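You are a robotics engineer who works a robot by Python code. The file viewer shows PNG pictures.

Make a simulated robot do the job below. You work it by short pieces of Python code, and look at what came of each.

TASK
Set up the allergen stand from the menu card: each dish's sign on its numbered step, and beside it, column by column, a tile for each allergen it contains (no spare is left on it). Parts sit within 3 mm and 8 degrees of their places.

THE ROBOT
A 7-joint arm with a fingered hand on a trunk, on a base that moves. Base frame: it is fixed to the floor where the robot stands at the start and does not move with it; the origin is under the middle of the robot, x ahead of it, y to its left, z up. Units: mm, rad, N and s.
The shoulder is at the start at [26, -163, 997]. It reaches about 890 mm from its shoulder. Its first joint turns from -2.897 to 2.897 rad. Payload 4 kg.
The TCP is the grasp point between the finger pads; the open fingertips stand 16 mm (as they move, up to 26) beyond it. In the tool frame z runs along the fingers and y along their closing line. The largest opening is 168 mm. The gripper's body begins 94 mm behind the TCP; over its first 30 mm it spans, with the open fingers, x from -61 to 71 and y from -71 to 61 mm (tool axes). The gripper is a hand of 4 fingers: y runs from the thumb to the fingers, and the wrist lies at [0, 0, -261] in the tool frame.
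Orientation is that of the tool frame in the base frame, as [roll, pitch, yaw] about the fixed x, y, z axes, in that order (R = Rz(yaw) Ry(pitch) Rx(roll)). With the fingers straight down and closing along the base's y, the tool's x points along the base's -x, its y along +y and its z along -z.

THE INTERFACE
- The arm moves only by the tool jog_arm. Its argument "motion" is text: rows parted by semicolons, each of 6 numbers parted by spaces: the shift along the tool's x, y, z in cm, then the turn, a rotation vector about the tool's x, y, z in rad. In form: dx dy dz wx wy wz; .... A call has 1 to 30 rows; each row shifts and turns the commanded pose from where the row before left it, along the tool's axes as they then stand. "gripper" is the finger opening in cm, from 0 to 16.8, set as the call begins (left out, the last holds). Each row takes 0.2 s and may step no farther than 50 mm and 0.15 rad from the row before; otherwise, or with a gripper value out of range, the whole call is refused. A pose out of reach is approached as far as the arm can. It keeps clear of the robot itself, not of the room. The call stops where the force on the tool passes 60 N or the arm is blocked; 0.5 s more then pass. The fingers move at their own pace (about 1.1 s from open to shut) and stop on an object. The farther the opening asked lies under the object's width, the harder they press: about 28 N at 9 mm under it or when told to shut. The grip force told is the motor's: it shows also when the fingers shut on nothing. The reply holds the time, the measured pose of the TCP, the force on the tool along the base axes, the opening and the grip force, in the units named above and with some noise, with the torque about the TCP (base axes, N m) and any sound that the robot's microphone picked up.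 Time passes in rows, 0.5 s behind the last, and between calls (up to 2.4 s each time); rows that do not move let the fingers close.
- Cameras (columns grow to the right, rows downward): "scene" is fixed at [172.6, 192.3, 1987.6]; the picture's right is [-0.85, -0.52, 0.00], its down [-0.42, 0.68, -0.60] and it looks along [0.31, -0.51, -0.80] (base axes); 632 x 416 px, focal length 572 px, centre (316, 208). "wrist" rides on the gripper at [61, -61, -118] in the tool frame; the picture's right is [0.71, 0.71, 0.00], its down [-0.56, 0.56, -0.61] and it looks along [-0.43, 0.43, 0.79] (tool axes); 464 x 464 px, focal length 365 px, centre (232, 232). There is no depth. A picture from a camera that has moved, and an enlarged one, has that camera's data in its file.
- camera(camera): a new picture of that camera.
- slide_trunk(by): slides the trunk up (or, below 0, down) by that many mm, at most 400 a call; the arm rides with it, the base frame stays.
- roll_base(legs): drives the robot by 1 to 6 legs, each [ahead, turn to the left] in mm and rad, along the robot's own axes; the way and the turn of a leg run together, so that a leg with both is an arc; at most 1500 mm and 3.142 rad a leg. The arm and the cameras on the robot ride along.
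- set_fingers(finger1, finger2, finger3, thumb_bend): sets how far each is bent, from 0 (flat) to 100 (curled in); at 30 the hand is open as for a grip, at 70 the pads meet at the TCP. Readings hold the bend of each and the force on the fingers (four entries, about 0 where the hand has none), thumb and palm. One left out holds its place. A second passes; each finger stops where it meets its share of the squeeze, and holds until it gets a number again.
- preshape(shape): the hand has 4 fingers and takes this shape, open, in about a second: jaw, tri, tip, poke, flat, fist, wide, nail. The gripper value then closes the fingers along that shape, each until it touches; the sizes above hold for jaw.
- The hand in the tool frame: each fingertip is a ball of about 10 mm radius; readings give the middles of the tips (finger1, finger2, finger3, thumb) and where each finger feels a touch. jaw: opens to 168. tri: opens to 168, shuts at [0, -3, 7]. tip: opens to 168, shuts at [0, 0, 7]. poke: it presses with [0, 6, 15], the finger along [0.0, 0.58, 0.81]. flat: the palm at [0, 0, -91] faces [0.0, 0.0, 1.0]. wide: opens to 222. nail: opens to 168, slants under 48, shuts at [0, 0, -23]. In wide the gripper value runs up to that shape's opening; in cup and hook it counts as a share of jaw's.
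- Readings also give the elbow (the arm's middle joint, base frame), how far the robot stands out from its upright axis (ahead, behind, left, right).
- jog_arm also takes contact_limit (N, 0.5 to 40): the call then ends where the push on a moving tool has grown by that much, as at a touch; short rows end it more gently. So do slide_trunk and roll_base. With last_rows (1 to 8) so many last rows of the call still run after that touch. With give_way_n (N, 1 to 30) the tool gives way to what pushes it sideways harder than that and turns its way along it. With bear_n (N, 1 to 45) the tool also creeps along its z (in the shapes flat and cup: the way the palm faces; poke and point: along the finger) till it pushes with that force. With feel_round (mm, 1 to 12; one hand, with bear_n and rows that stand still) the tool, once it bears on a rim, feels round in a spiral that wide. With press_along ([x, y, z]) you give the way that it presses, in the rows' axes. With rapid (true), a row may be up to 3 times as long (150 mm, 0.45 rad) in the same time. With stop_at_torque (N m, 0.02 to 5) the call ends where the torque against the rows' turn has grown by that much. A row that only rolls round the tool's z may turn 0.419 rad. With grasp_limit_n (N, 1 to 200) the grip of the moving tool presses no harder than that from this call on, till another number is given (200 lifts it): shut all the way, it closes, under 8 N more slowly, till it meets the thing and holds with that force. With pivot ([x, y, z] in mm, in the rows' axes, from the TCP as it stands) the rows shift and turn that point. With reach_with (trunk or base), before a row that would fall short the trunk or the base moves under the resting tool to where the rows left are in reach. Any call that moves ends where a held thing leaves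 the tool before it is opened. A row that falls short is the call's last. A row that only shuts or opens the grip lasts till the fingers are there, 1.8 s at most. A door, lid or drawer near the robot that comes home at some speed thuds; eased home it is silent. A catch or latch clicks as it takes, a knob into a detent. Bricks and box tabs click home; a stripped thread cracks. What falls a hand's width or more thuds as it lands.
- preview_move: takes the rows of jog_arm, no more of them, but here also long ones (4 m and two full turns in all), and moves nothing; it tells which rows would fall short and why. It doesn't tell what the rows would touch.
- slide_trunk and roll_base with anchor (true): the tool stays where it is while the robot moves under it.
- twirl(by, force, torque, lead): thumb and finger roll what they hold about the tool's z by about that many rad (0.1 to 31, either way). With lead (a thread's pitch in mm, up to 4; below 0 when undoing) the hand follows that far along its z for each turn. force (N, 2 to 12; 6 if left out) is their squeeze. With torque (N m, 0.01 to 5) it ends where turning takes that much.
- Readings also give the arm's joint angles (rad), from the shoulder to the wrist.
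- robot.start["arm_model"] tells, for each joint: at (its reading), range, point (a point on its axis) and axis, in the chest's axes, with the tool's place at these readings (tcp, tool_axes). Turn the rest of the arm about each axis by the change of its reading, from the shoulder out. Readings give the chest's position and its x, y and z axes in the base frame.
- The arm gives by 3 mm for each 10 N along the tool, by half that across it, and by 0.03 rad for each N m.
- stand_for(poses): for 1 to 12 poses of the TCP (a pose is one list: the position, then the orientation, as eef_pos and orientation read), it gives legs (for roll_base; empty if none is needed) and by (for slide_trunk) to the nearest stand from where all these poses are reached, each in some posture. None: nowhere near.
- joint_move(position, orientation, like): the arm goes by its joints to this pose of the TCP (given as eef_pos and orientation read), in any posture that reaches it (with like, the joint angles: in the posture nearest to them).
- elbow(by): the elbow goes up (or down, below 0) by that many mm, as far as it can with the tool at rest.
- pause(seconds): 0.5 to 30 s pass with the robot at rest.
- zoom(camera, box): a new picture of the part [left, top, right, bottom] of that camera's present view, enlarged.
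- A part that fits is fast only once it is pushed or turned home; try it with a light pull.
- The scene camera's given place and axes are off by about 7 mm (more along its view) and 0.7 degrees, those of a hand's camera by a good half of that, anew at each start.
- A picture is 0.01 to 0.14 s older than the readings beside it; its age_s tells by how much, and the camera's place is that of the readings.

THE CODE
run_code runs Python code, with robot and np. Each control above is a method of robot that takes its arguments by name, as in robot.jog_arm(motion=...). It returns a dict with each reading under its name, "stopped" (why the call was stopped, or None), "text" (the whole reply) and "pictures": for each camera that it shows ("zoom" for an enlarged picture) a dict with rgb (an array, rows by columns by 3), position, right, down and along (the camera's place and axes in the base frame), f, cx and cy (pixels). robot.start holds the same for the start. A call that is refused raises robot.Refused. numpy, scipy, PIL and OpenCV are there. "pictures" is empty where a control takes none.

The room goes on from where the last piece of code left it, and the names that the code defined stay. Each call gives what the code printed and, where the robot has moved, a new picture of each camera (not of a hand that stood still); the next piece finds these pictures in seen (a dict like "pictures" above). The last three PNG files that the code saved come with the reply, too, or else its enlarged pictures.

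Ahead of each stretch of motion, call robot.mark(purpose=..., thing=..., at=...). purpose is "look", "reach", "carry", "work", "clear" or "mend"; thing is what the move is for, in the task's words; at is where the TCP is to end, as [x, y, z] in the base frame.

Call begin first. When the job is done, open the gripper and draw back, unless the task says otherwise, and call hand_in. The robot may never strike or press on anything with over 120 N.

Request:
begin()

```text
The code runs in /workdir/runs/start0.
time_s: 0.0
eef_pos: [141.6, -444.8, 1117.0]
orientation: [-3.139, 0.001, -3.141]
ft_force: [0.4, 0.1, 0.5]
torque: [-0.01, 0.03, 0.01]
width: 167.8
gripper_force: 0.1
shape: jaw
bend: [30.0, 30.0, 30.0, 30.0]
finger forces: [0.0, 0.0, 0.0, 0.1, 0.0, 0.0]
fingertips: [[93.5, 0.0, 6.5], [-0.4, 93.6, 7.0], [-93.4, 0.3, 7.2], [0.1, -93.5, 7.3]]
joint angles: [1.773, -0.429, -0.014, 1.581, -0.723, 1.573, -2.192]
elbow: [36.1, -193.8, 1340.0]
trunk travel left (down, up): [-561.0, 29.0]
robot x, y, heading: [1.9, 2.7, 0.0]
stands out: [255.0, 255.0, 267.0, 549.0]
chest position: [-0.1, 0.2, 1076.4]
chest axes: [[1.0, 0.0, 0.0001], [0.0, 1.0, 0.0001], [-0.0001, -0.0001, 1.0]]
at 0 s; pictures: scene, wrist
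```

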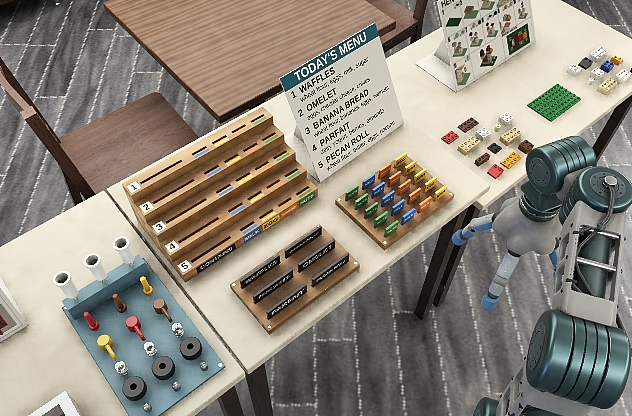

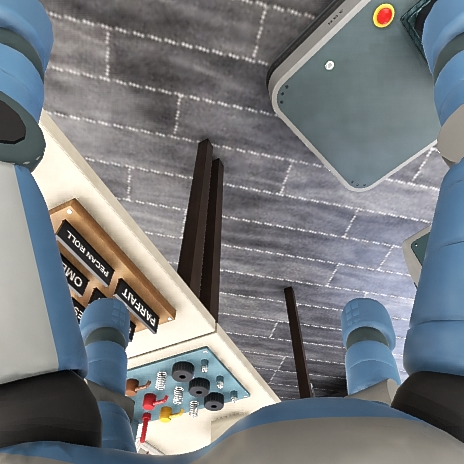

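```python
import numpy as np, json
from PIL import Image
print({k:v for k,v in robot.start.items() if k not in ('pictures',)})
for k,p in robot.start['pictures'].items():
    print(k,{a:b for a,b in p.items() if a!='rgb'})
def zm(box,name,cam='scene'):
    r=robot.zoom(camera=cam,box=box)
    p=r['pictures']['zoom']
    print(name,p['rgb'].shape,{a:b for a,b in p.items() if a!='rgb'})
    Image.fromarray(p['rgb']).save(name+'.png')
    return p
z_menu=zm([270,15,420,185],'menu')
z_stand=zm([115,95,325,285],'stand')
z_racks=zm([220,140,460,340],'racks')
```

```text
{'stopped': None, 'text': 'time_s: 0.0\neef_pos: [141.6, -444.8, 1117.0]\norientation: [-3.139, 0.001, -3.141]\nft_force: [0.4, 0.1, 0.5]\ntorque: [-0.01, 0.03, 0.01]\nwidth: 167.8\ngripper_force: 0.1\nshape: jaw\nbend: [30.0, 30.0, 30.0, 30.0]\nfinger forces: [0.0, 0.0, 0.0, 0.1, 0.0, 0.0]\nfingertips: [[93.5, 0.0, 6.5], [-0.4, 93.6, 7.0], [-93.4, 0.3, 7.2], [0.1, -93.5, 7.3]]\njoint angles: [1.773, -0.429, -0.014, 1.581, -0.723, 1.573, -2.192]\nelbow: [36.1, -193.8, 1340.0]\ntrunk travel left (down, up): [-561.0, 29.0]\nrobot x, y, heading: [1.9, 2.7, 0.0]\nstands out: [255.0, 255.0, 267.0, 549.0]\nchest position: [-0.1, 0.2, 1076.4]\nchest axes: [[1.0, 0.0, 0.0001], [0.0, 1.0, 0.0001], [-0.0001, -0.0001, 1.0]]', 'time_s': 0.0, 'eef_pos': [141.6, -444.8, 1117.0], 'orientation': [-3.139, 0.001, -3.141], 'ft_force': [0.4, 0.1, 0.5], 'torque': [-0.01, 0.03, 0.01], 'width': 167.8, 'gripper_force': 0.1, 'shape': 'jaw', 'bend': [30.0, 30.0, 30.0, 30.0], 'finger forces': [0.0, 0.0, 0.0, 0.1, 0.0, 0.0], 'fingertips': [[93.5, 0.0, 6.5], [-0.4, 93.6, 7.0], [-93.4, 0.3, 7.2], [0.1, -93.5, 7.3]], 'joint angles': [1.773, -0.429, -0.014, 1.581, -0.723, 1.573, -2.192], 'elbow': [36.1, -193.8, 1340.0], 'trunk travel left (down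, up)': [-561.0, 29.0], 'robot x, y, heading': [1.9, 2.7, 0.0], 'stands out': [255.0, 255.0, 267.0, 549.0], 'chest position': [-0.1, 0.2, 1076.4], 'chest axes': [[1.0, 0.0, 0.0001], [0.0, 1.0, 0.0001], [-0.0001, -0.0001, 1.0]], 'arm_model': {'at': [1.77395, -0.43005, -0.01326, 1.58162, -0.72257, 1.57237, -2.19161], 'range': [[-2.86234, 2.86234], [-2.35619, 2.35619], [-1.46608, 2.05949], [0.03491, 2.56563], [-1.46608, 1.46608], [-2.00713, 2.00713], [-3.00197, 3.00197]], 'point': [[60.0, 0.1, -159.7], [26.5, -162.5, -79.7], [26.6, -162.5, 0.1], [33.9, -194.1, 262.8], [81.4, -400.1, 299.3], [142.3, -443.7, 299.4], [142.3, -443.8, 229.4]], 'axis': [[-0.0001, -0.0001, -1.0], [-0.0001, -0.0001, -1.0], [0.9744, 0.225, -0.0001], [0.9744, 0.225, -0.0001], [0.0005, -0.0024, -1.0], [0.5822, 0.8131, -0.0017], [-0.0008, -0.0015, -1.0]], 'slides': [False, False, False, False, False, False, False], 'tcp': [142.1, -444.1, 38.6], 'tool_axes': [[-1.0, 0.0005, 0.0008], [0.0005, 1.0, -0.0015], [-0.0008, -0.0015, -1.0]]}}
scene {'position': array([ 172.6,  192.3, 1987.6]), 'right': array([-0.8541, -0.5202,  0.    ]), 'down': array([-0.4167,  0.6842, -0.5985]), 'along': array([ 0.3113, -0.5112, -0.8011]), 'f': 571.5, 'cx': 316.0, 'cy': 208.0, 'age_s': 0.088}
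wrist {'position': array([  80.2, -504.8, 1233.6]), 'right': array([-7.076e-01,  7.067e-01,  3.000e-04]), 'down': array([0.5585, 0.559 , 0.613 ]), 'along': array([ 0.433 ,  0.4339, -0.7901]), 'f': 365.3, 'cx': 232.0, 'cy': 232.0, 'age_s': 0.094}
menu (416, 632, 3) {'position': array([ 172.6,  192.3, 1987.6]), 'right': array([-0.8541, -0.5202,  0.    ]), 'down': array([-0.4167,  0.6842, -0.5985]), 'along': array([ 0.3113, -0.5112, -0.8011]), 'f': 1398.4, 'cx': 245.0, 'cy': 472.3, 'age_s': 0.088}
stand (416, 632, 3) {'position': array([ 172.6,  192.3, 1987.6]), 'right': array([-0.8541, -0.5202,  0.    ]), 'down': array([-0.4167,  0.6842, -0.5985]), 'along': array([ 0.3113, -0.5112, -0.8011]), 'f': 1251.2, 'cx': 526.2, 'cy': 247.4, 'age_s': 0.088}
racks (416, 632, 3) {'position': array([ 172.6,  192.3, 1987.6]), 'right': array([-0.8541, -0.5202,  0.    ]), 'down': array([-0.4167,  0.6842, -0.5985]), 'along': array([ 0.3113, -0.5112, -0.8011]), 'f': 1188.7, 'cx': 266.1, 'cy': 141.4, 'age_s': 0.088}
at 0 s; pictures: menu.png, stand.png, racks.png
```

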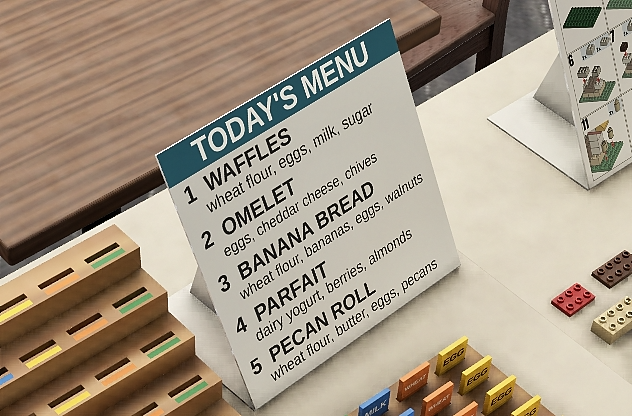

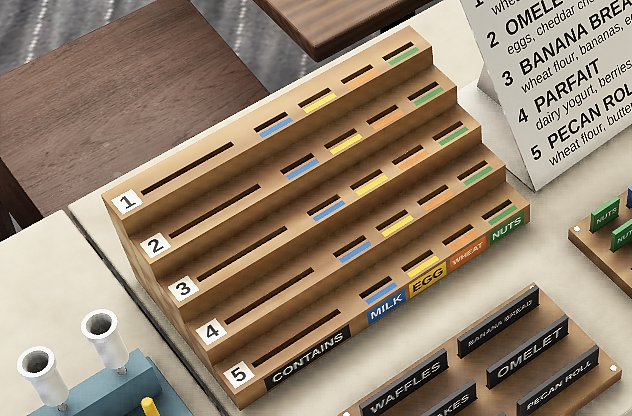

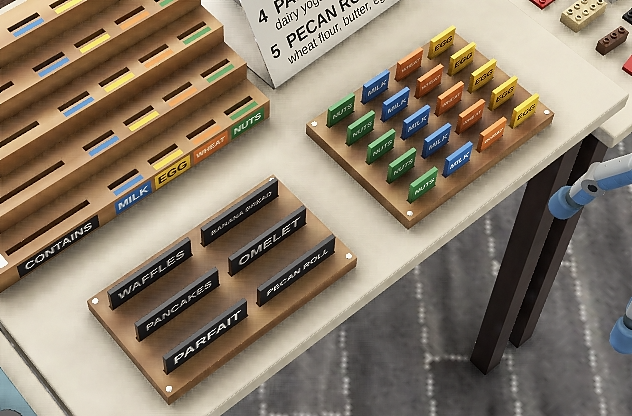

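```python
z_menu2=zm([285,50,410,175],'menu2')
z_tiles=zm([330,150,460,255],'tiles')
z_signs=zm([225,220,365,340],'signs')
```

```text
menu2 (416, 632, 3) {'position': array([ 172.6,  192.3, 1987.6]), 'right': array([-0.8541, -0.5202,  0.    ]), 'down': array([-0.4167,  0.6842, -0.5985]), 'along': array([ 0.3113, -0.5112, -0.8011]), 'f': 1901.9, 'cx': 211.2, 'cy': 525.8, 'age_s': 0.088}
tiles (416, 632, 3) {'position': array([ 172.6,  192.3, 1987.6]), 'right': array([-0.8541, -0.5202,  0.    ]), 'down': array([-0.4167,  0.6842, -0.5985]), 'along': array([ 0.3113, -0.5112, -0.8011]), 'f': 2264.1, 'cx': 3.0, 'cy': 229.8, 'age_s': 0.088}
signs (416, 632, 3) {'position': array([ 172.6,  192.3, 1987.6]), 'right': array([-0.8541, -0.5202,  0.    ]), 'down': array([-0.4167,  0.6842, -0.5985]), 'along': array([ 0.3113, -0.5112, -0.8011]), 'f': 1981.1, 'cx': 388.8, 'cy': -41.6, 'age_s': 0.088}
at 0 s; pictures: menu2.png, tiles.png, signs.png
```

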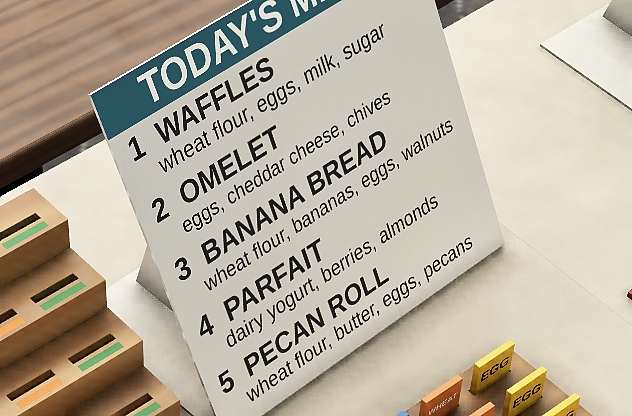

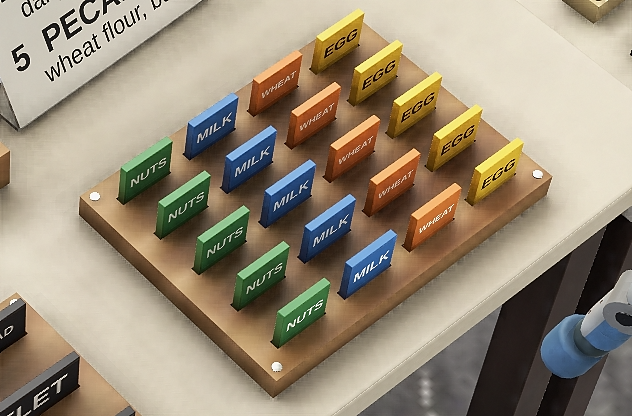

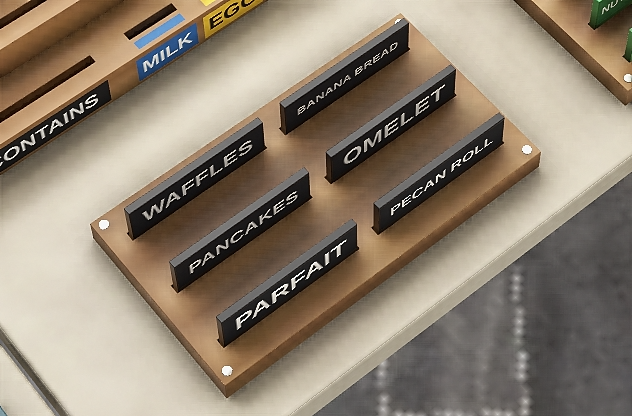

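```python
z_w0=zm([40,185,190,335],'w0',cam='wrist')
def ray(p,u,v):
    d=p['along']+p['right']*(u-p['cx'])/p['f']+p['down']*(v-p['cy'])/p['f']
    return np.array(p['position'],float),d/np.linalg.norm(d)
def proj(p,X):
    X=np.atleast_2d(X)-p['position']
    z=X@p['along']
    return np.stack([p['cx']+p['f']*(X@p['right'])/z,p['cy']+p['f']*(X@p['down'])/z],-1)
def atz(p,u,v,z):
    o,d=ray(p,u,v); return o+d*(z-o[2])/d[2]
def tri(obs):
    A=np.zeros((3,3));b=np.zeros(3)
    for p,u,v in obs:
        o,d=ray(p,u,v);M=np.eye(3)-np.outer(d,d);A+=M;b+=M@o
    X=np.linalg.solve(A,b)
    return X,[np.linalg.norm(np.cross(X-ray(p,u,v)[0],ray(p,u,v)[1])) for p,u,v in obs]
```

```text
w0 (464, 464, 3) {'position': array([  80.2, -504.8, 1233.6]), 'right': array([-7.076e-01,  7.067e-01,  3.000e-04]), 'down': array([0.5585, 0.559 , 0.613 ]), 'along': array([ 0.433 ,  0.4339, -0.7901]), 'f': 1130.1, 'cx': 593.9, 'cy': 145.4, 'age_s': 0.094}
at 0 s; pictures: w0.png
```

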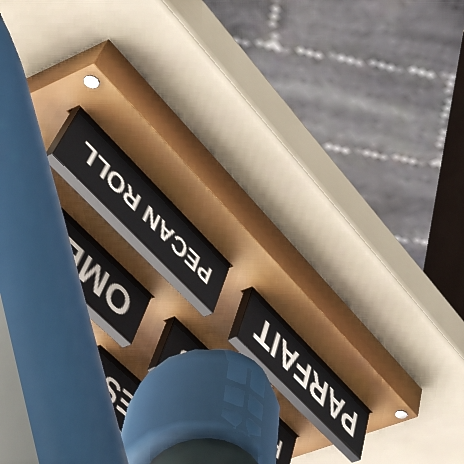

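```python
import cv2
def blob(p,u,v,r=8,thr=None):
    g=p['rgb'].astype(float).min(2)
    u0,v0=int(round(u)),int(round(v))
    s=g[v0-r:v0+r+1,u0-r:u0+r+1]
    t=(s.max()+np.median(s))/2 if thr is None else thr
    m=(s>t).astype(np.uint8)
    n,l=cv2.connectedComponents(m)
    k=l[r,r]
    yy,xx=np.nonzero(l==k)
    return xx.mean()+u0-r+0.5,yy.mean()+v0-r+0.5,len(xx)
A=blob(z_w0,91,81,12);B=blob(z_w0,401,414,10)
a=blob(z_signs,527,149);b=blob(z_signs,227,371);c=blob(z_signs,104,224)
print(A,B,a,b,c)
PA=tri([(z_w0,*A[:2]),(z_signs,*a[:2])]);PB=tri([(z_w0,*B[:2]),(z_signs,*b[:2])])
print(PA,PB)
zr=(PA[0][2]+PB[0][2])/2
for q in (a,b,c): print(atz(z_signs,*q[:2],zr))
for q in ((95,196),(276,367),(538,174)): 
    q=blob(z_tiles,*q);print(q,atz(z_tiles,*q[:2],zr))
```

```text
(np.float64(91.23611111111111), np.float64(82.08333333333333), 144) (np.float64(400.9507042253521), np.float64(414.6830985915493), 71) (np.float64(527.0), np.float64(149.5), 68) (np.float64(227.1172839506173), np.float64(370.5987654320988), 81) (np.float64(103.84615384615384), np.float64(224.53846153846155), 78)
(array([ 457.8370686 , -463.05847428,  807.6448001 ]), [np.float64(7.0904529650595896), np.float64(7.090452965059805)]) (array([ 538.30465002, -215.78196889,  813.67806864]), [np.float64(8.65826175051581), np.float64(8.658261750515944)])
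[ 462.47000807 -467.53066775  810.66143437]
[ 546.80913536 -222.70184919  810.66143437]
[ 677.51637108 -267.60885209  810.66143437]
(np.float64(94.81343283582089), np.float64(196.21641791044777), 67) [ 592.80007477 -613.56348511  810.66143437]
(np.float64(276.6216216216216), np.float64(366.7027027027027), 74) [ 429.67093986 -556.48595146  810.66143437]
(np.float64(537.765625), np.float64(174.109375), 64) [ 351.92464294 -781.86963975  810.66143437]
at 0 s; pictures: none, as the robot has not moved
```

```python
z_sL=zm([118,160,250,285],'sL')
z_sR=zm([200,100,330,245],'sR')
for n,p in (('sL',z_sL),('sR',z_sR)):
    Image.fromarray(p['rgb']).resize((1264,832),Image.LANCZOS).save(n+'.png')
```

```text
sL (416, 632, 3) {'position': array([ 172.6,  192.3, 1987.6]), 'right': array([-0.8541, -0.5202,  0.    ]), 'down': array([-0.4167,  0.6842, -0.5985]), 'along': array([ 0.3113, -0.5112, -0.8011]), 'f': 1901.9, 'cx': 755.3, 'cy': 159.7, 'age_s': 0.088}
sR (416, 632, 3) {'position': array([ 172.6,  192.3, 1987.6]), 'right': array([-0.8541, -0.5202,  0.    ]), 'down': array([-0.4167,  0.6842, -0.5985]), 'along': array([ 0.3113, -0.5112, -0.8011]), 'f': 1639.5, 'cx': 462.3, 'cy': 309.8, 'age_s': 0.088}
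at 0 s; pictures: sL.png, sR.png
```

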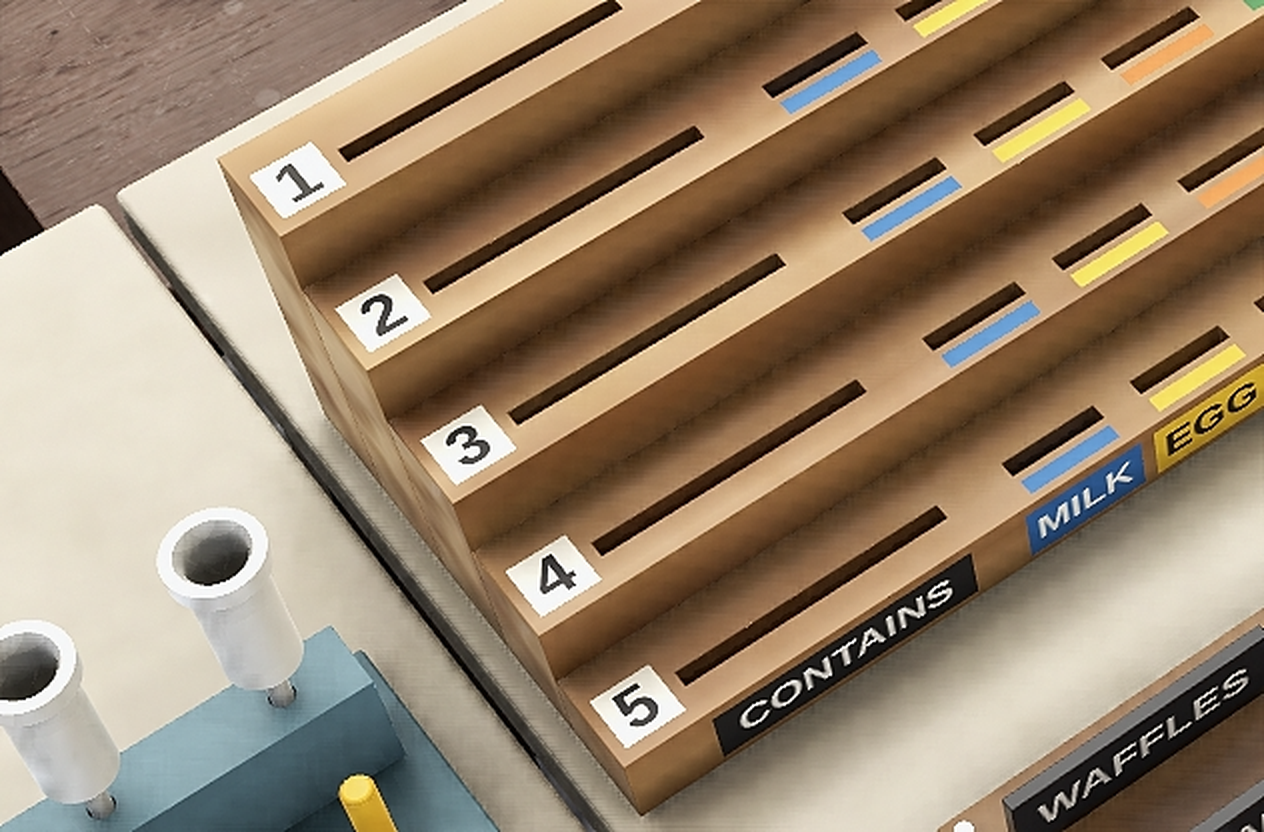

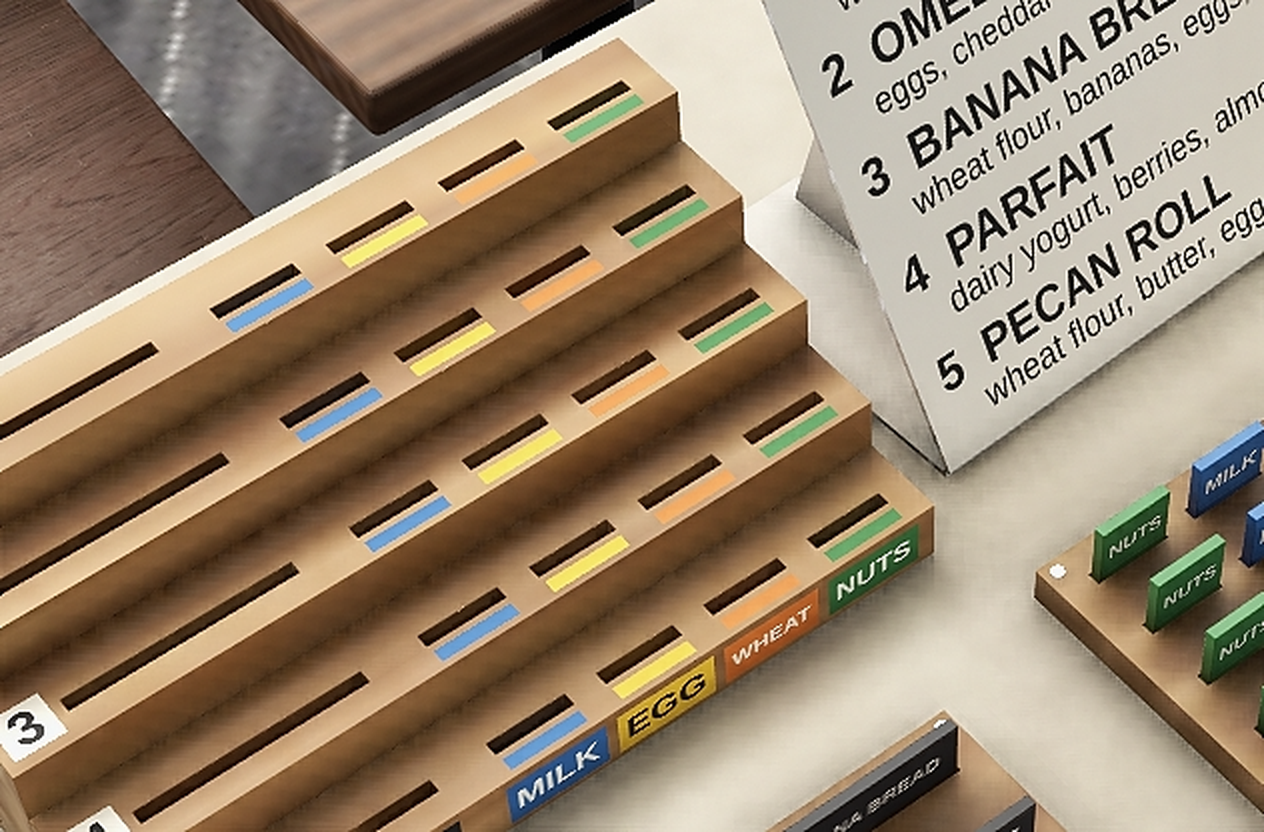

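```python
from scipy.optimize import least_squares
from scipy.spatial.transform import Rotation as Rot
Lp=[(645,815),(623,765),(558,678),(540,633),(474,550),(455,503),(388,417),(368,370),(305,288),(281,236),(218,160)]
Rp=[(933,553),(934,507),(872,447),(870,404),(808,345),(806,300),(744,243),(741,196),(680,140),(677,92),(617,38)]
def prof(D,H,H0):
    o=[(0,0)]
    for i in range(5): o+= [(i*D,H0+i*H),((i+1)*D,H0+i*H)]
    return np.array(o)
ZT=791
def res(q):
    x,y,a,L,D,H,H0=q
    n=np.array([np.cos(a),np.sin(a),0]);u=np.array([-np.sin(a),np.cos(a),0])
    P=np.array([x,y,ZT])+prof(D,H,H0)@np.array([n,[0,0,1]])
    return np.r_[(proj(z_sL,P)*2-Lp).ravel(),(proj(z_sR,P-L*u)*2-Rp).ravel()]
s=least_squares(res,[760,-230,-.33,380,40,25,25]);print(s.x,np.abs(s.fun).max(),s.fun.std())
x,y,a,L,D,H,H0=s.x
n_=np.array([np.cos(a),np.sin(a),0]);u_=np.array([-np.sin(a),np.cos(a),0]);O=np.array([x,y,ZT])
def loc(P): return np.round([(P-O)@n_,(P-O)@u_,P[2]-ZT],1)
print('sign slot 5',[loc(atz(z_sL,u/2,v/2,ZT+H0)) for u,v in [(676,672),(685,686),(947,517),(937,505)]])
print('sign slot 3',[loc(atz(z_sL,u/2,v/2,ZT+H0+2*H)) for u,v in [(508,413),(518,426),(786,264),(777,253)]])
print('milk slot 5',[loc(atz(z_sL,u/2,v/2,ZT+H0)) for u,v in [(1002,464),(1014,478),(1105,419),(1093,405)]])
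print('nuts slot 5',[loc(atz(z_sR,u/2,v/2,ZT+H0)) for u,v in [(806,539),(817,549),(889,503),(878,493)]])
print('nuts slot 1',[loc(atz(z_sR,u/2,v/2,ZT+H0+4*H)) for u,v in [(547,121),(557,131),(631,90),(621,80)]])
print('menu bottom left',loc(atz(z_sR,947/2,472/2,ZT)), 'right',loc(atz(z_menu,459,265,ZT)))
print('table edge',loc(atz(z_signs,320,414,ZT)),loc(atz(z_signs,631,160,ZT)),loc(atz(z_tiles,631,175,ZT)))
z_t2=zm([365,190,435,250],'t2'); Image.fromarray(z_t2['rgb']).resize((1264,832),Image.LANCZOS).save('t2.png')
z_s2=zm([245,270,325,340],'s2'); Image.fromarray(z_s2['rgb']).resize((1264,832),Image.LANCZOS).save('s2.png')
```

```text
[ 7.87455152e+02 -2.20680892e+02 -3.33820909e-01  4.07883095e+02
  4.55237290e+01  3.03726564e+01  3.54048700e+01] 2.7667470891325934 0.9545442988057503
sign slot 5 [array([ 21.2, -34.2,  35.4]), array([ 14.2, -33.6,  35.4]), array([  14.7, -146.4,   35.4]), array([  21.4, -146.6,   35.4])]
sign slot 3 [array([112.2, -34. ,  96.2]), array([105.1, -33.8,  96.2]), array([ 105.7, -146.6,   96.2]), array([ 112.1, -146.9,   96.2])]
milk slot 5 [array([  21.2, -175.6,   35.4]), array([  13.3, -175.4,   35.4]), array([  13.5, -217. ,   35.4]), array([  21.6, -217.3,   35.4])]
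nuts slot 5 [array([  21.8, -351.2,   35.4]), array([  14.2, -351.4,   35.4]), array([  14.1, -393.1,   35.4]), array([  21.9, -392.9,   35.4])]
nuts slot 1 [array([ 204.5, -352.6,  156.9]), array([ 196.6, -352.3,  156.9]), array([ 196.5, -393.2,  156.9]), array([ 204.5, -393.5,  156.9])]
menu bottom left [  33.5 -443.8    0. ] right [  49.4 -776.5    0. ]
table edge [-280.8 -113.3    0. ] [-270.7 -399.     0. ] [-259.8 -735.1    0. ]
t2 (416, 632, 3) {'position': array([ 172.6,  192.3, 1987.6]), 'right': array([-0.8541, -0.5202,  0.    ]), 'down': array([-0.4167,  0.6842, -0.5985]), 'along': array([ 0.3113, -0.5112, -0.8011]), 'f': 3962.2, 'cx': -266.4, 'cy': 124.8, 'age_s': 0.088}
s2 (416, 632, 3) {'position': array([ 172.6,  192.3, 1987.6]), 'right': array([-0.8541, -0.5202,  0.    ]), 'down': array([-0.4167,  0.6842, -0.5985]), 'along': array([ 0.3113, -0.5112, -0.8011]), 'f': 3396.2, 'cx': 500.2, 'cy': -368.5, 'age_s': 0.088}
at 0 s; pictures: t2.png, s2.png
```

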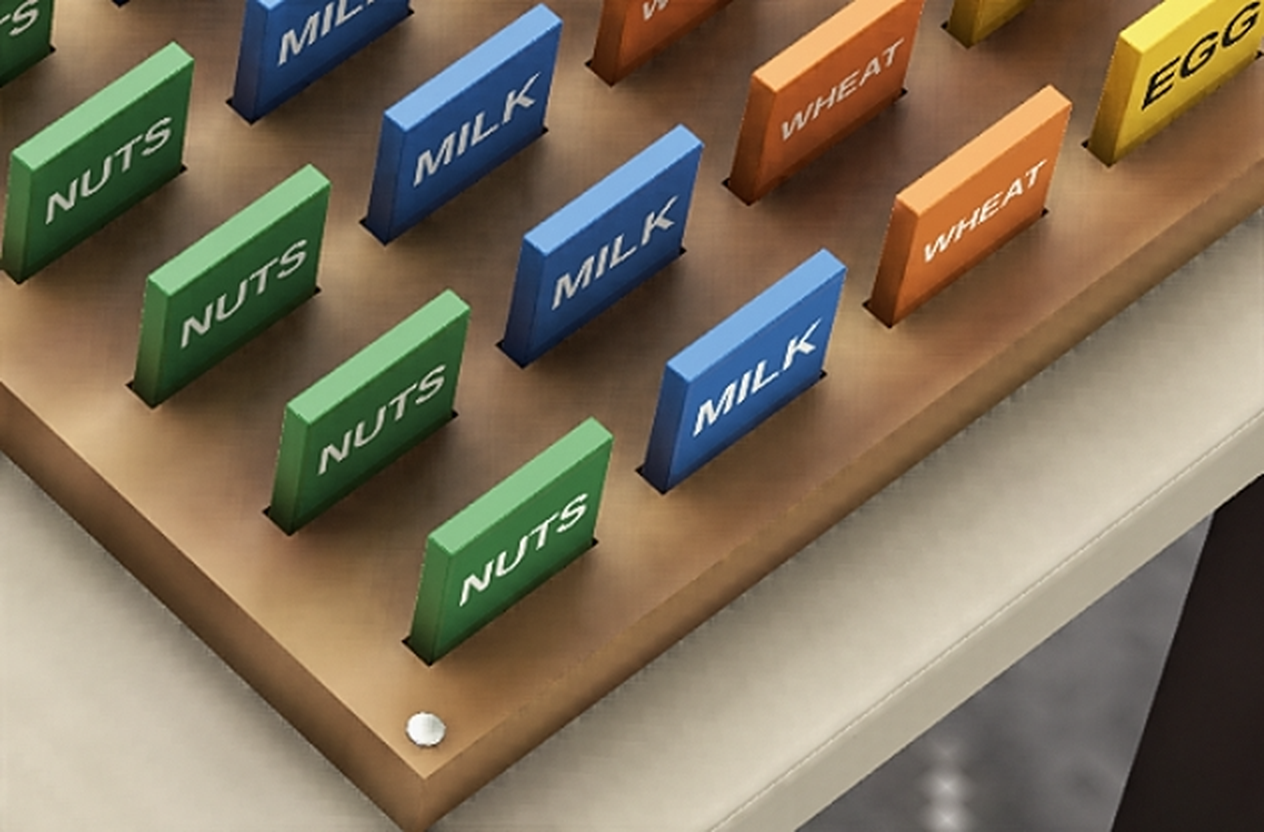

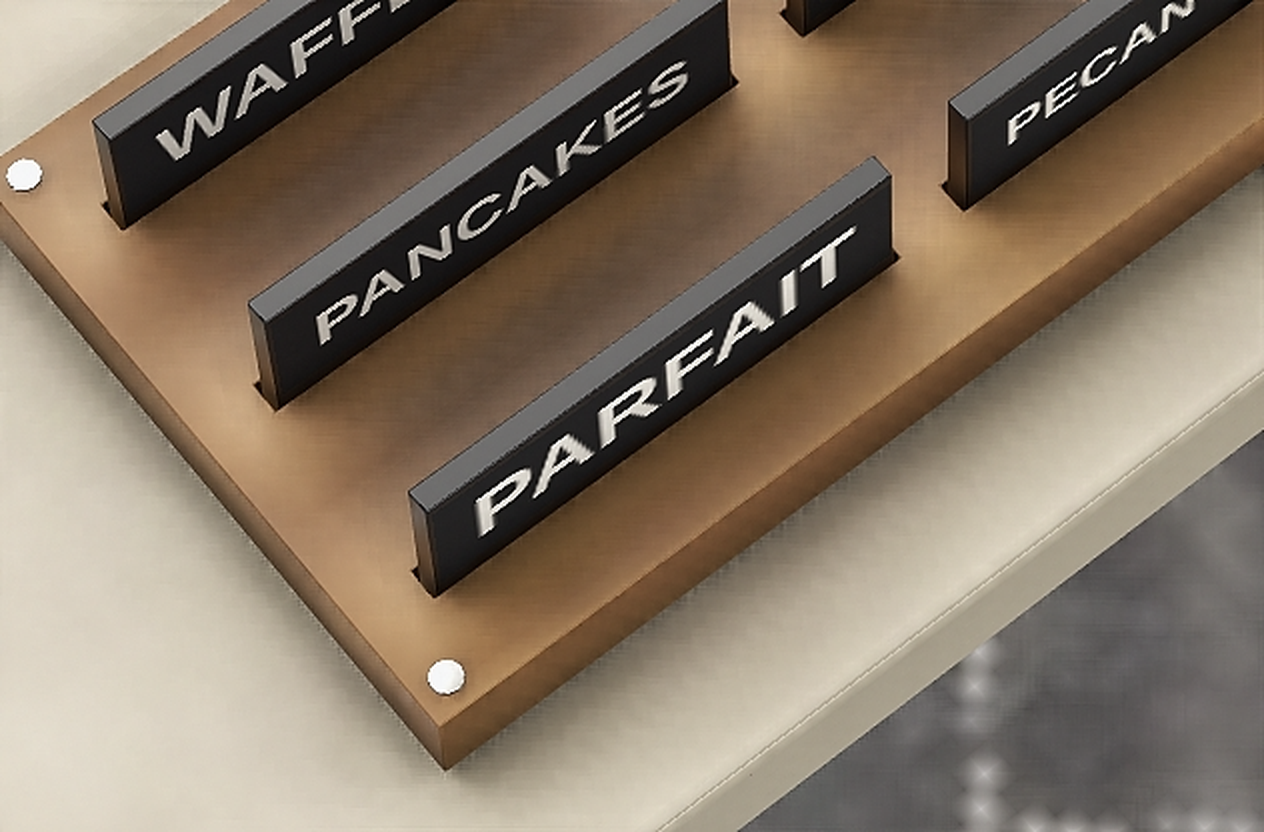

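```python
def vert(p,b,t,z0):
    B=atz(p,b[0]/2,b[1]/2,z0)
    s=least_squares(lambda h:(proj(p,B+[0,0,h[0]])[0]*2-t),[20.]);return s.x[0]
print('tile h',vert(z_t2,(430,660),(449,556),zr),vert(z_t2,(664,489),(686,384),zr),'rack h',vert(z_t2,(424,778),(419,832),zr))
print('sign h',vert(z_s2,(436,594),(428,511),zr),vert(z_s2,(277,407),(267,320),zr),'rack h',vert(z_s2,(444,724),(447,771),zr))
ht=vert(z_t2,(430,660),(449,556),zr)
for pts in ([(428,534),(449,556),(613,438),(592,417)],[(665,363),(686,384),(846,270),(824,249)],[(286,405),(307,426),(469,310),(447,289)],[(148,277),(169,297),(330,184),(309,164)]):
    print([loc(atz(z_t2,u/2,v/2,zr+ht)) for u,v in pts])
hs=vert(z_s2,(436,594),(428,511),zr)
for pts in ([(409,491),(428,511),(892,175),(873,155)],[(249,300),(267,320)],[(93,120),(110,139)],[(948,100),(966,120)]):
    print([loc(atz(z_s2,u/2,v/2,zr+hs)) for u,v in pts])
def W(n,u,z): return O+n*n_+u*u_+np.array([0,0,z])
print('tile dots',[loc(atz(z_tiles,*blob(z_tiles,*q)[:2],zr)) for q in ((95,196),(276,367),(538,174))])
print('sign dots',[loc(atz(z_signs,*q[:2],zr)) for q in (blob(z_signs,527,149),blob(z_signs,227,371),blob(z_signs,104,224))])
print('robot',loc(np.zeros(3)),'tcp',loc(np.array(robot.start['eef_pos'])))
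```

```text
tile h 32.6631518171472 32.44682785249606 rack h -17.504905683263605
sign h 34.3703761987795 34.80039238516276 rack h -20.594511120738584
[array([-212.3, -445.9,   52.3]), array([-218. , -445.5,   52.3]), array([-218.2, -485.5,   52.3]), array([-212.5, -485.8,   52.3])]
[array([-212.3, -504.2,   52.3]), array([-218. , -503.8,   52.3]), array([-218.3, -543.9,   52.3]), array([-212.4, -544.2,   52.3])]
[array([-176. , -445.7,   52.3]), array([-181.8, -445.5,   52.3]), array([-181.6, -485.4,   52.3]), array([-175.7, -485.6,   52.3])]
[array([-139.5, -446. ,   52.3]), array([-145.2, -445.8,   52.3]), array([-145. , -485.6,   52.3]), array([-139.3, -485.8,   52.3])]
[array([-206.9,  -89.8,   54. ]), array([-212.4,  -90.1,   54. ]), array([-212.2, -200.4,   54. ]), array([-206.6, -200.3,   54. ])]
[array([-155.9,  -90.1,   54. ]), array([-161.5,  -90.3,   54. ])]
[array([-105.3,  -89.7,   54. ]), array([-110.8,  -89.8,   54. ])]
[array([-206.4, -219. ,   54. ]), array([-212. , -218.9,   54. ])]
tile dots [array([ -55.2, -435. ,   19.7]), array([-228. , -434.5,   19.7]), array([-227.6, -672.9,   19.7])]
sign dots [array([-226.2, -339.7,   19.7]), array([-226.7,  -80.8,   19.7]), array([-88.5, -80.4,  19.7])]
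robot [-816.3  -49.5 -791. ] tcp [-536.8 -423.4  326. ]
at 0 s; pictures: none, as the robot has not moved
```

```python
AM=robot.start['arm_model']
def fk(q,pts=False):
    R=np.eye(3);t=np.zeros(3);P=[]
    for i in range(7):
        ax=np.array(AM['axis'][i]);ax/=np.linalg.norm(ax);p=np.array(AM['point'][i])
        P.append(R@p+t)
        Ri=Rot.from_rotvec(ax*(q[i]-AM['at'][i])).as_matrix()
        t=R@(p-Ri@p)+t;R=R@Ri
    out=(R@np.array(AM['tcp'])+t,R@np.array(AM['tool_axes']).T)
    return out+(np.array(P),) if pts else out
Rt=np.array([u_,n_,[0,0,-1]]).T
rpy=Rot.from_matrix(Rt).as_euler('xyz');print(rpy)
keys=[(-215,-145,45),(-215,-640,45),(-215,-640,150),(-70,-640,45),(17,-90,60),(200,-90,180),(200,-90,240),(200,-315,180),(200,-315,240),(108,-372,120)]
poses=[list(np.round(W(*k),1))+list(rpy) for k in keys]
r=robot.stand_for(poses=[[float(v) for v in p] for p in poses]);print(r['text'])
lo,hi=np.array(AM['range']).T
def ik(P,R,q0):
    def f(q):
        p,r=fk(q);return np.r_[p-P,300*Rot.from_matrix(r@R.T).as_rotvec(),0.3*(q-q0)]
    s=least_squares(f,np.clip(q0,lo+.06,hi-.06),bounds=(lo+.05,hi-.05));return s.x,np.linalg.norm(s.fun[:6])
Rl=np.array([[0,1,0],[1,0,0],[0,0,-1.]]).T
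for bn,bu in [(-560,-250),(-520,-250),(-480,-250),(-480,-180),(-480,-320)]:
    print(bn,bu)
    for k in keys:
        q,e=ik(np.array([k[0]-bn,k[1]-bu,k[2]+ZT-1100]),Rl,np.array([1,-1,0.5,1.2,-.3,1.3,0.]))
        print('  ',k,np.round(q,2),round(e,1))
```

```text
[3.14159265 0.         1.23697542]
legs: None
by: None
-560 -250
   (-215, -145, 45) [ 1.19 -2.05  0.48  2.07 -0.    0.59  0.86] 0.0
   (-215, -640, 45) [ 1.71 -1.08  0.59  1.88 -0.    0.67 -0.63] 0.0
   (-215, -640, 150) [ 1.68 -1.05  0.34  1.83 -0.    0.97 -0.64] 0.0
   (-70, -640, 45) [ 1.42 -0.91  0.84  1.42 -0.    0.89 -0.51] 0.0
   (17, -90, 60) [ 0.72 -1.32  0.85  1.33 -0.    0.96  0.6 ] 0.0
   (200, -90, 180) [-0.22 -0.    1.2   0.26  0.    1.66  0.22] 10.7
   (200, -90, 240) [-0.22  0.    1.09  0.26  0.    1.74  0.22] 23.8
   (200, -315, 180) [ 0.15 -0.07  1.17  0.32  0.    1.66 -0.08] 0.0
   (200, -315, 240) [ 0.09  0.    1.09  0.26  0.    1.77 -0.09] 13.0
   (108, -372, 120) [ 0.87 -0.88  0.85  1.1  -0.    1.19  0.01] 0.0
-520 -250
   (-215, -145, 45) [ 1.24 -2.18  0.44  2.15 -0.    0.55  0.94] 0.0
   (-215, -640, 45) [ 1.78 -1.1   0.53  1.98 -0.    0.63 -0.68] 0.0
   (-215, -640, 150) [ 1.76 -1.07  0.27  1.93 -0.    0.93 -0.69] 0.0
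   (-70, -640, 45) [ 1.51 -0.98  0.76  1.56 -0.    0.82 -0.53] 0.0
   (17, -90, 60) [ 0.8  -1.46  0.78  1.46 -0.    0.9   0.66] 0.0
   (200, -90, 180) [ 0.14 -0.49  1.    0.63 -0.    1.52  0.35] 0.0
   (200, -90, 240) [-0.05 -0.25  0.99  0.43  0.    1.72  0.3 ] 0.0
   (200, -315, 180) [ 0.55 -0.59  0.92  0.77 -0.    1.45  0.04] 0.0
   (200, -315, 240) [ 0.44 -0.45  0.89  0.62  0.    1.63  0.01] 0.0
   (108, -372, 120) [ 0.99 -1.03  0.75  1.28 -0.    1.11  0.04] 0.0
-480 -250
   (-215, -145, 45) [ 1.27 -2.31  0.39  2.23 -0.    0.51  1.04] 0.0
   (-215, -640, 45) [ 1.85 -1.11  0.48  2.08 -0.    0.58 -0.74] 0.0
   (-215, -640, 150) [ 1.83 -1.08  0.21  2.02 -0.    0.91 -0.75] 0.0
   (-70, -640, 45) [ 1.59 -1.02  0.69  1.69 -0.    0.76 -0.57] 0.0
   (17, -90, 60) [ 0.88 -1.59  0.72  1.58 -0.    0.85  0.72] 0.0
   (200, -90, 180) [ 0.35 -0.78  0.87  0.86 -0.    1.41  0.44] 0.0
   (200, -90, 240) [ 0.24 -0.66  0.81  0.76  0.04  1.57  0.38] 0.0
   (200, -315, 180) [ 0.73 -0.83  0.79  1.   -0.    1.35  0.09] 0.0
   (200, -315, 240) [ 0.66 -0.73  0.73  0.89 -0.    1.52  0.08] 0.0
   (108, -372, 120) [ 1.09 -1.15  0.65  1.46 -0.    1.04  0.06] 0.0
-480 -180
   (-215, -145, 45) [ 1.44 -2.26  0.31  2.39 -0.    0.45  0.83] 0.0
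   (-215, -640, 45) [ 1.85 -0.97  0.61  1.84 -0.    0.69 -0.88] 0.0
   (-215, -640, 150) [ 1.82 -0.94  0.38  1.78 -0.    0.98 -0.88] 0.0
   (-70, -640, 45) [ 1.57 -0.87  0.81  1.46 -0.    0.87 -0.7 ] 0.0
   (17, -90, 60) [ 1.   -1.59  0.65  1.7  -0.    0.79  0.58] 0.0
   (200, -90, 180) [ 0.5  -0.85  0.82  0.95 -0.    1.37  0.34] 0.0
   (200, -90, 240) [ 0.42 -0.75  0.76  0.84 -0.    1.54  0.33] 0.0
   (200, -315, 180) [ 0.79 -0.75  0.81  0.96 -0.    1.37 -0.03] 0.0
   (200, -315, 240) [ 0.71 -0.66  0.76  0.84 -0.    1.54 -0.05] 0.0
   (108, -372, 120) [ 1.14 -1.05  0.68  1.4  -0.    1.06 -0.09] 0.0
-480 -320
   (-215, -145, 45) [ 1.13 -2.31  0.51  2.03  0.    0.6   1.18] 0.0
   (-215, -640, 45) [ 1.83 -1.25  0.36  2.29 -0.    0.49 -0.57] 0.0
   (-215, -640, 150) [ 1.8  -1.22  0.05  2.23 -0.    0.86 -0.58] 0.0
   (-70, -640, 45) [ 1.58 -1.16  0.59  1.87 -0.    0.68 -0.41] 0.0
   (17, -90, 60) [ 0.72 -1.55  0.79  1.43 -0.    0.91  0.83] 0.0
   (200, -90, 180) [ 0.14 -0.65  0.94  0.74 -0.    1.47  0.51] 0.0
   (200, -90, 240) [ 0.02 -0.49  0.89  0.61 -0.    1.64  0.47] 0.0
   (200, -315, 180) [ 0.65 -0.86  0.79  1.   -0.    1.35  0.21] 0.0
   (200, -315, 240) [ 0.57 -0.77  0.73  0.89 -0.    1.52  0.2 ] 0.0
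   (108, -372, 120) [ 1.02 -1.22  0.64  1.47 -0.    1.03  0.2 ] 0.0
at 0 s; pictures: scene, wrist
```

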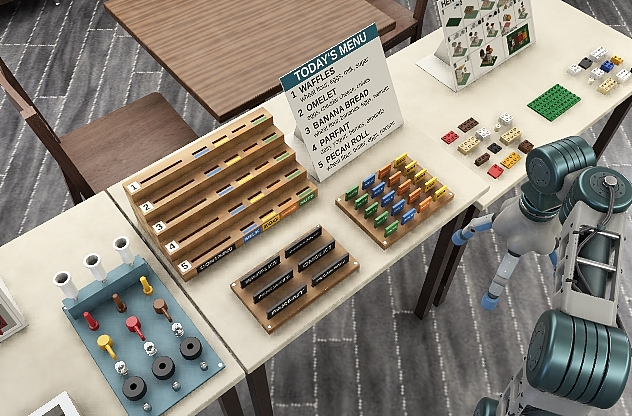

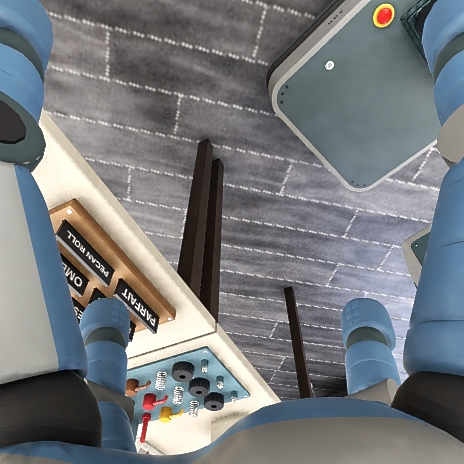

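```python
z_h=zm([440,170,580,320],'hand'); Image.fromarray(z_h['rgb']).resize((1264,832),Image.LANCZOS).save('hand.png')
z_l=zm([200,170,632,416],'legs')
S0=robot.start['pictures']['scene'];W0=robot.start['pictures']['wrist']
print('leg feet',[loc(atz(S0,u,v,0)) for u,v in [(421,319),(440,307)]],[loc(atz(W0,u,v,0)) for u,v in [(205,140),(218,158),(289,288)]])
print('base corners (z 300?)',[np.round(atz(W0,u,v,300)) for u,v in [(272,85),(358,190),(440,140),(330,10)]])
Image.fromarray(W0['rgb']).resize((928,928),Image.LANCZOS).save('w0full.png')
```

```text
hand (416, 632, 3) {'position': array([ 172.6,  192.3, 1987.6]), 'right': array([-0.8541, -0.5202,  0.    ]), 'down': array([-0.4167,  0.6842, -0.5985]), 'along': array([ 0.3113, -0.5112, -0.8011]), 'f': 1584.9, 'cx': -222.0, 'cy': 105.4, 'age_s': 0.088}
legs (416, 632, 3) {'position': array([ 172.6,  192.3, 1987.6]), 'right': array([-0.8541, -0.5202,  0.    ]), 'down': array([-0.4167,  0.6842, -0.5985]), 'along': array([ 0.3113, -0.5112, -0.8011]), 'f': 836.0, 'cx': 169.7, 'cy': 111.7, 'age_s': 0.088}
leg feet [array([-229.5, -729.2, -791. ]), array([-240.7, -821.8, -791. ])] [array([-252.9,  -55.4, -791. ]), array([-262.6,   27.5, -791. ]), array([-257.4,  791.5, -791. ])]
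base corners (z 300?) [array([ 198., -247.,  300.]), array([216., 161., 300.]), array([-29., 183., 300.]), array([   3., -277.,  300.])]
at 0 s; pictures: hand.png, legs.png, w0full.png
```

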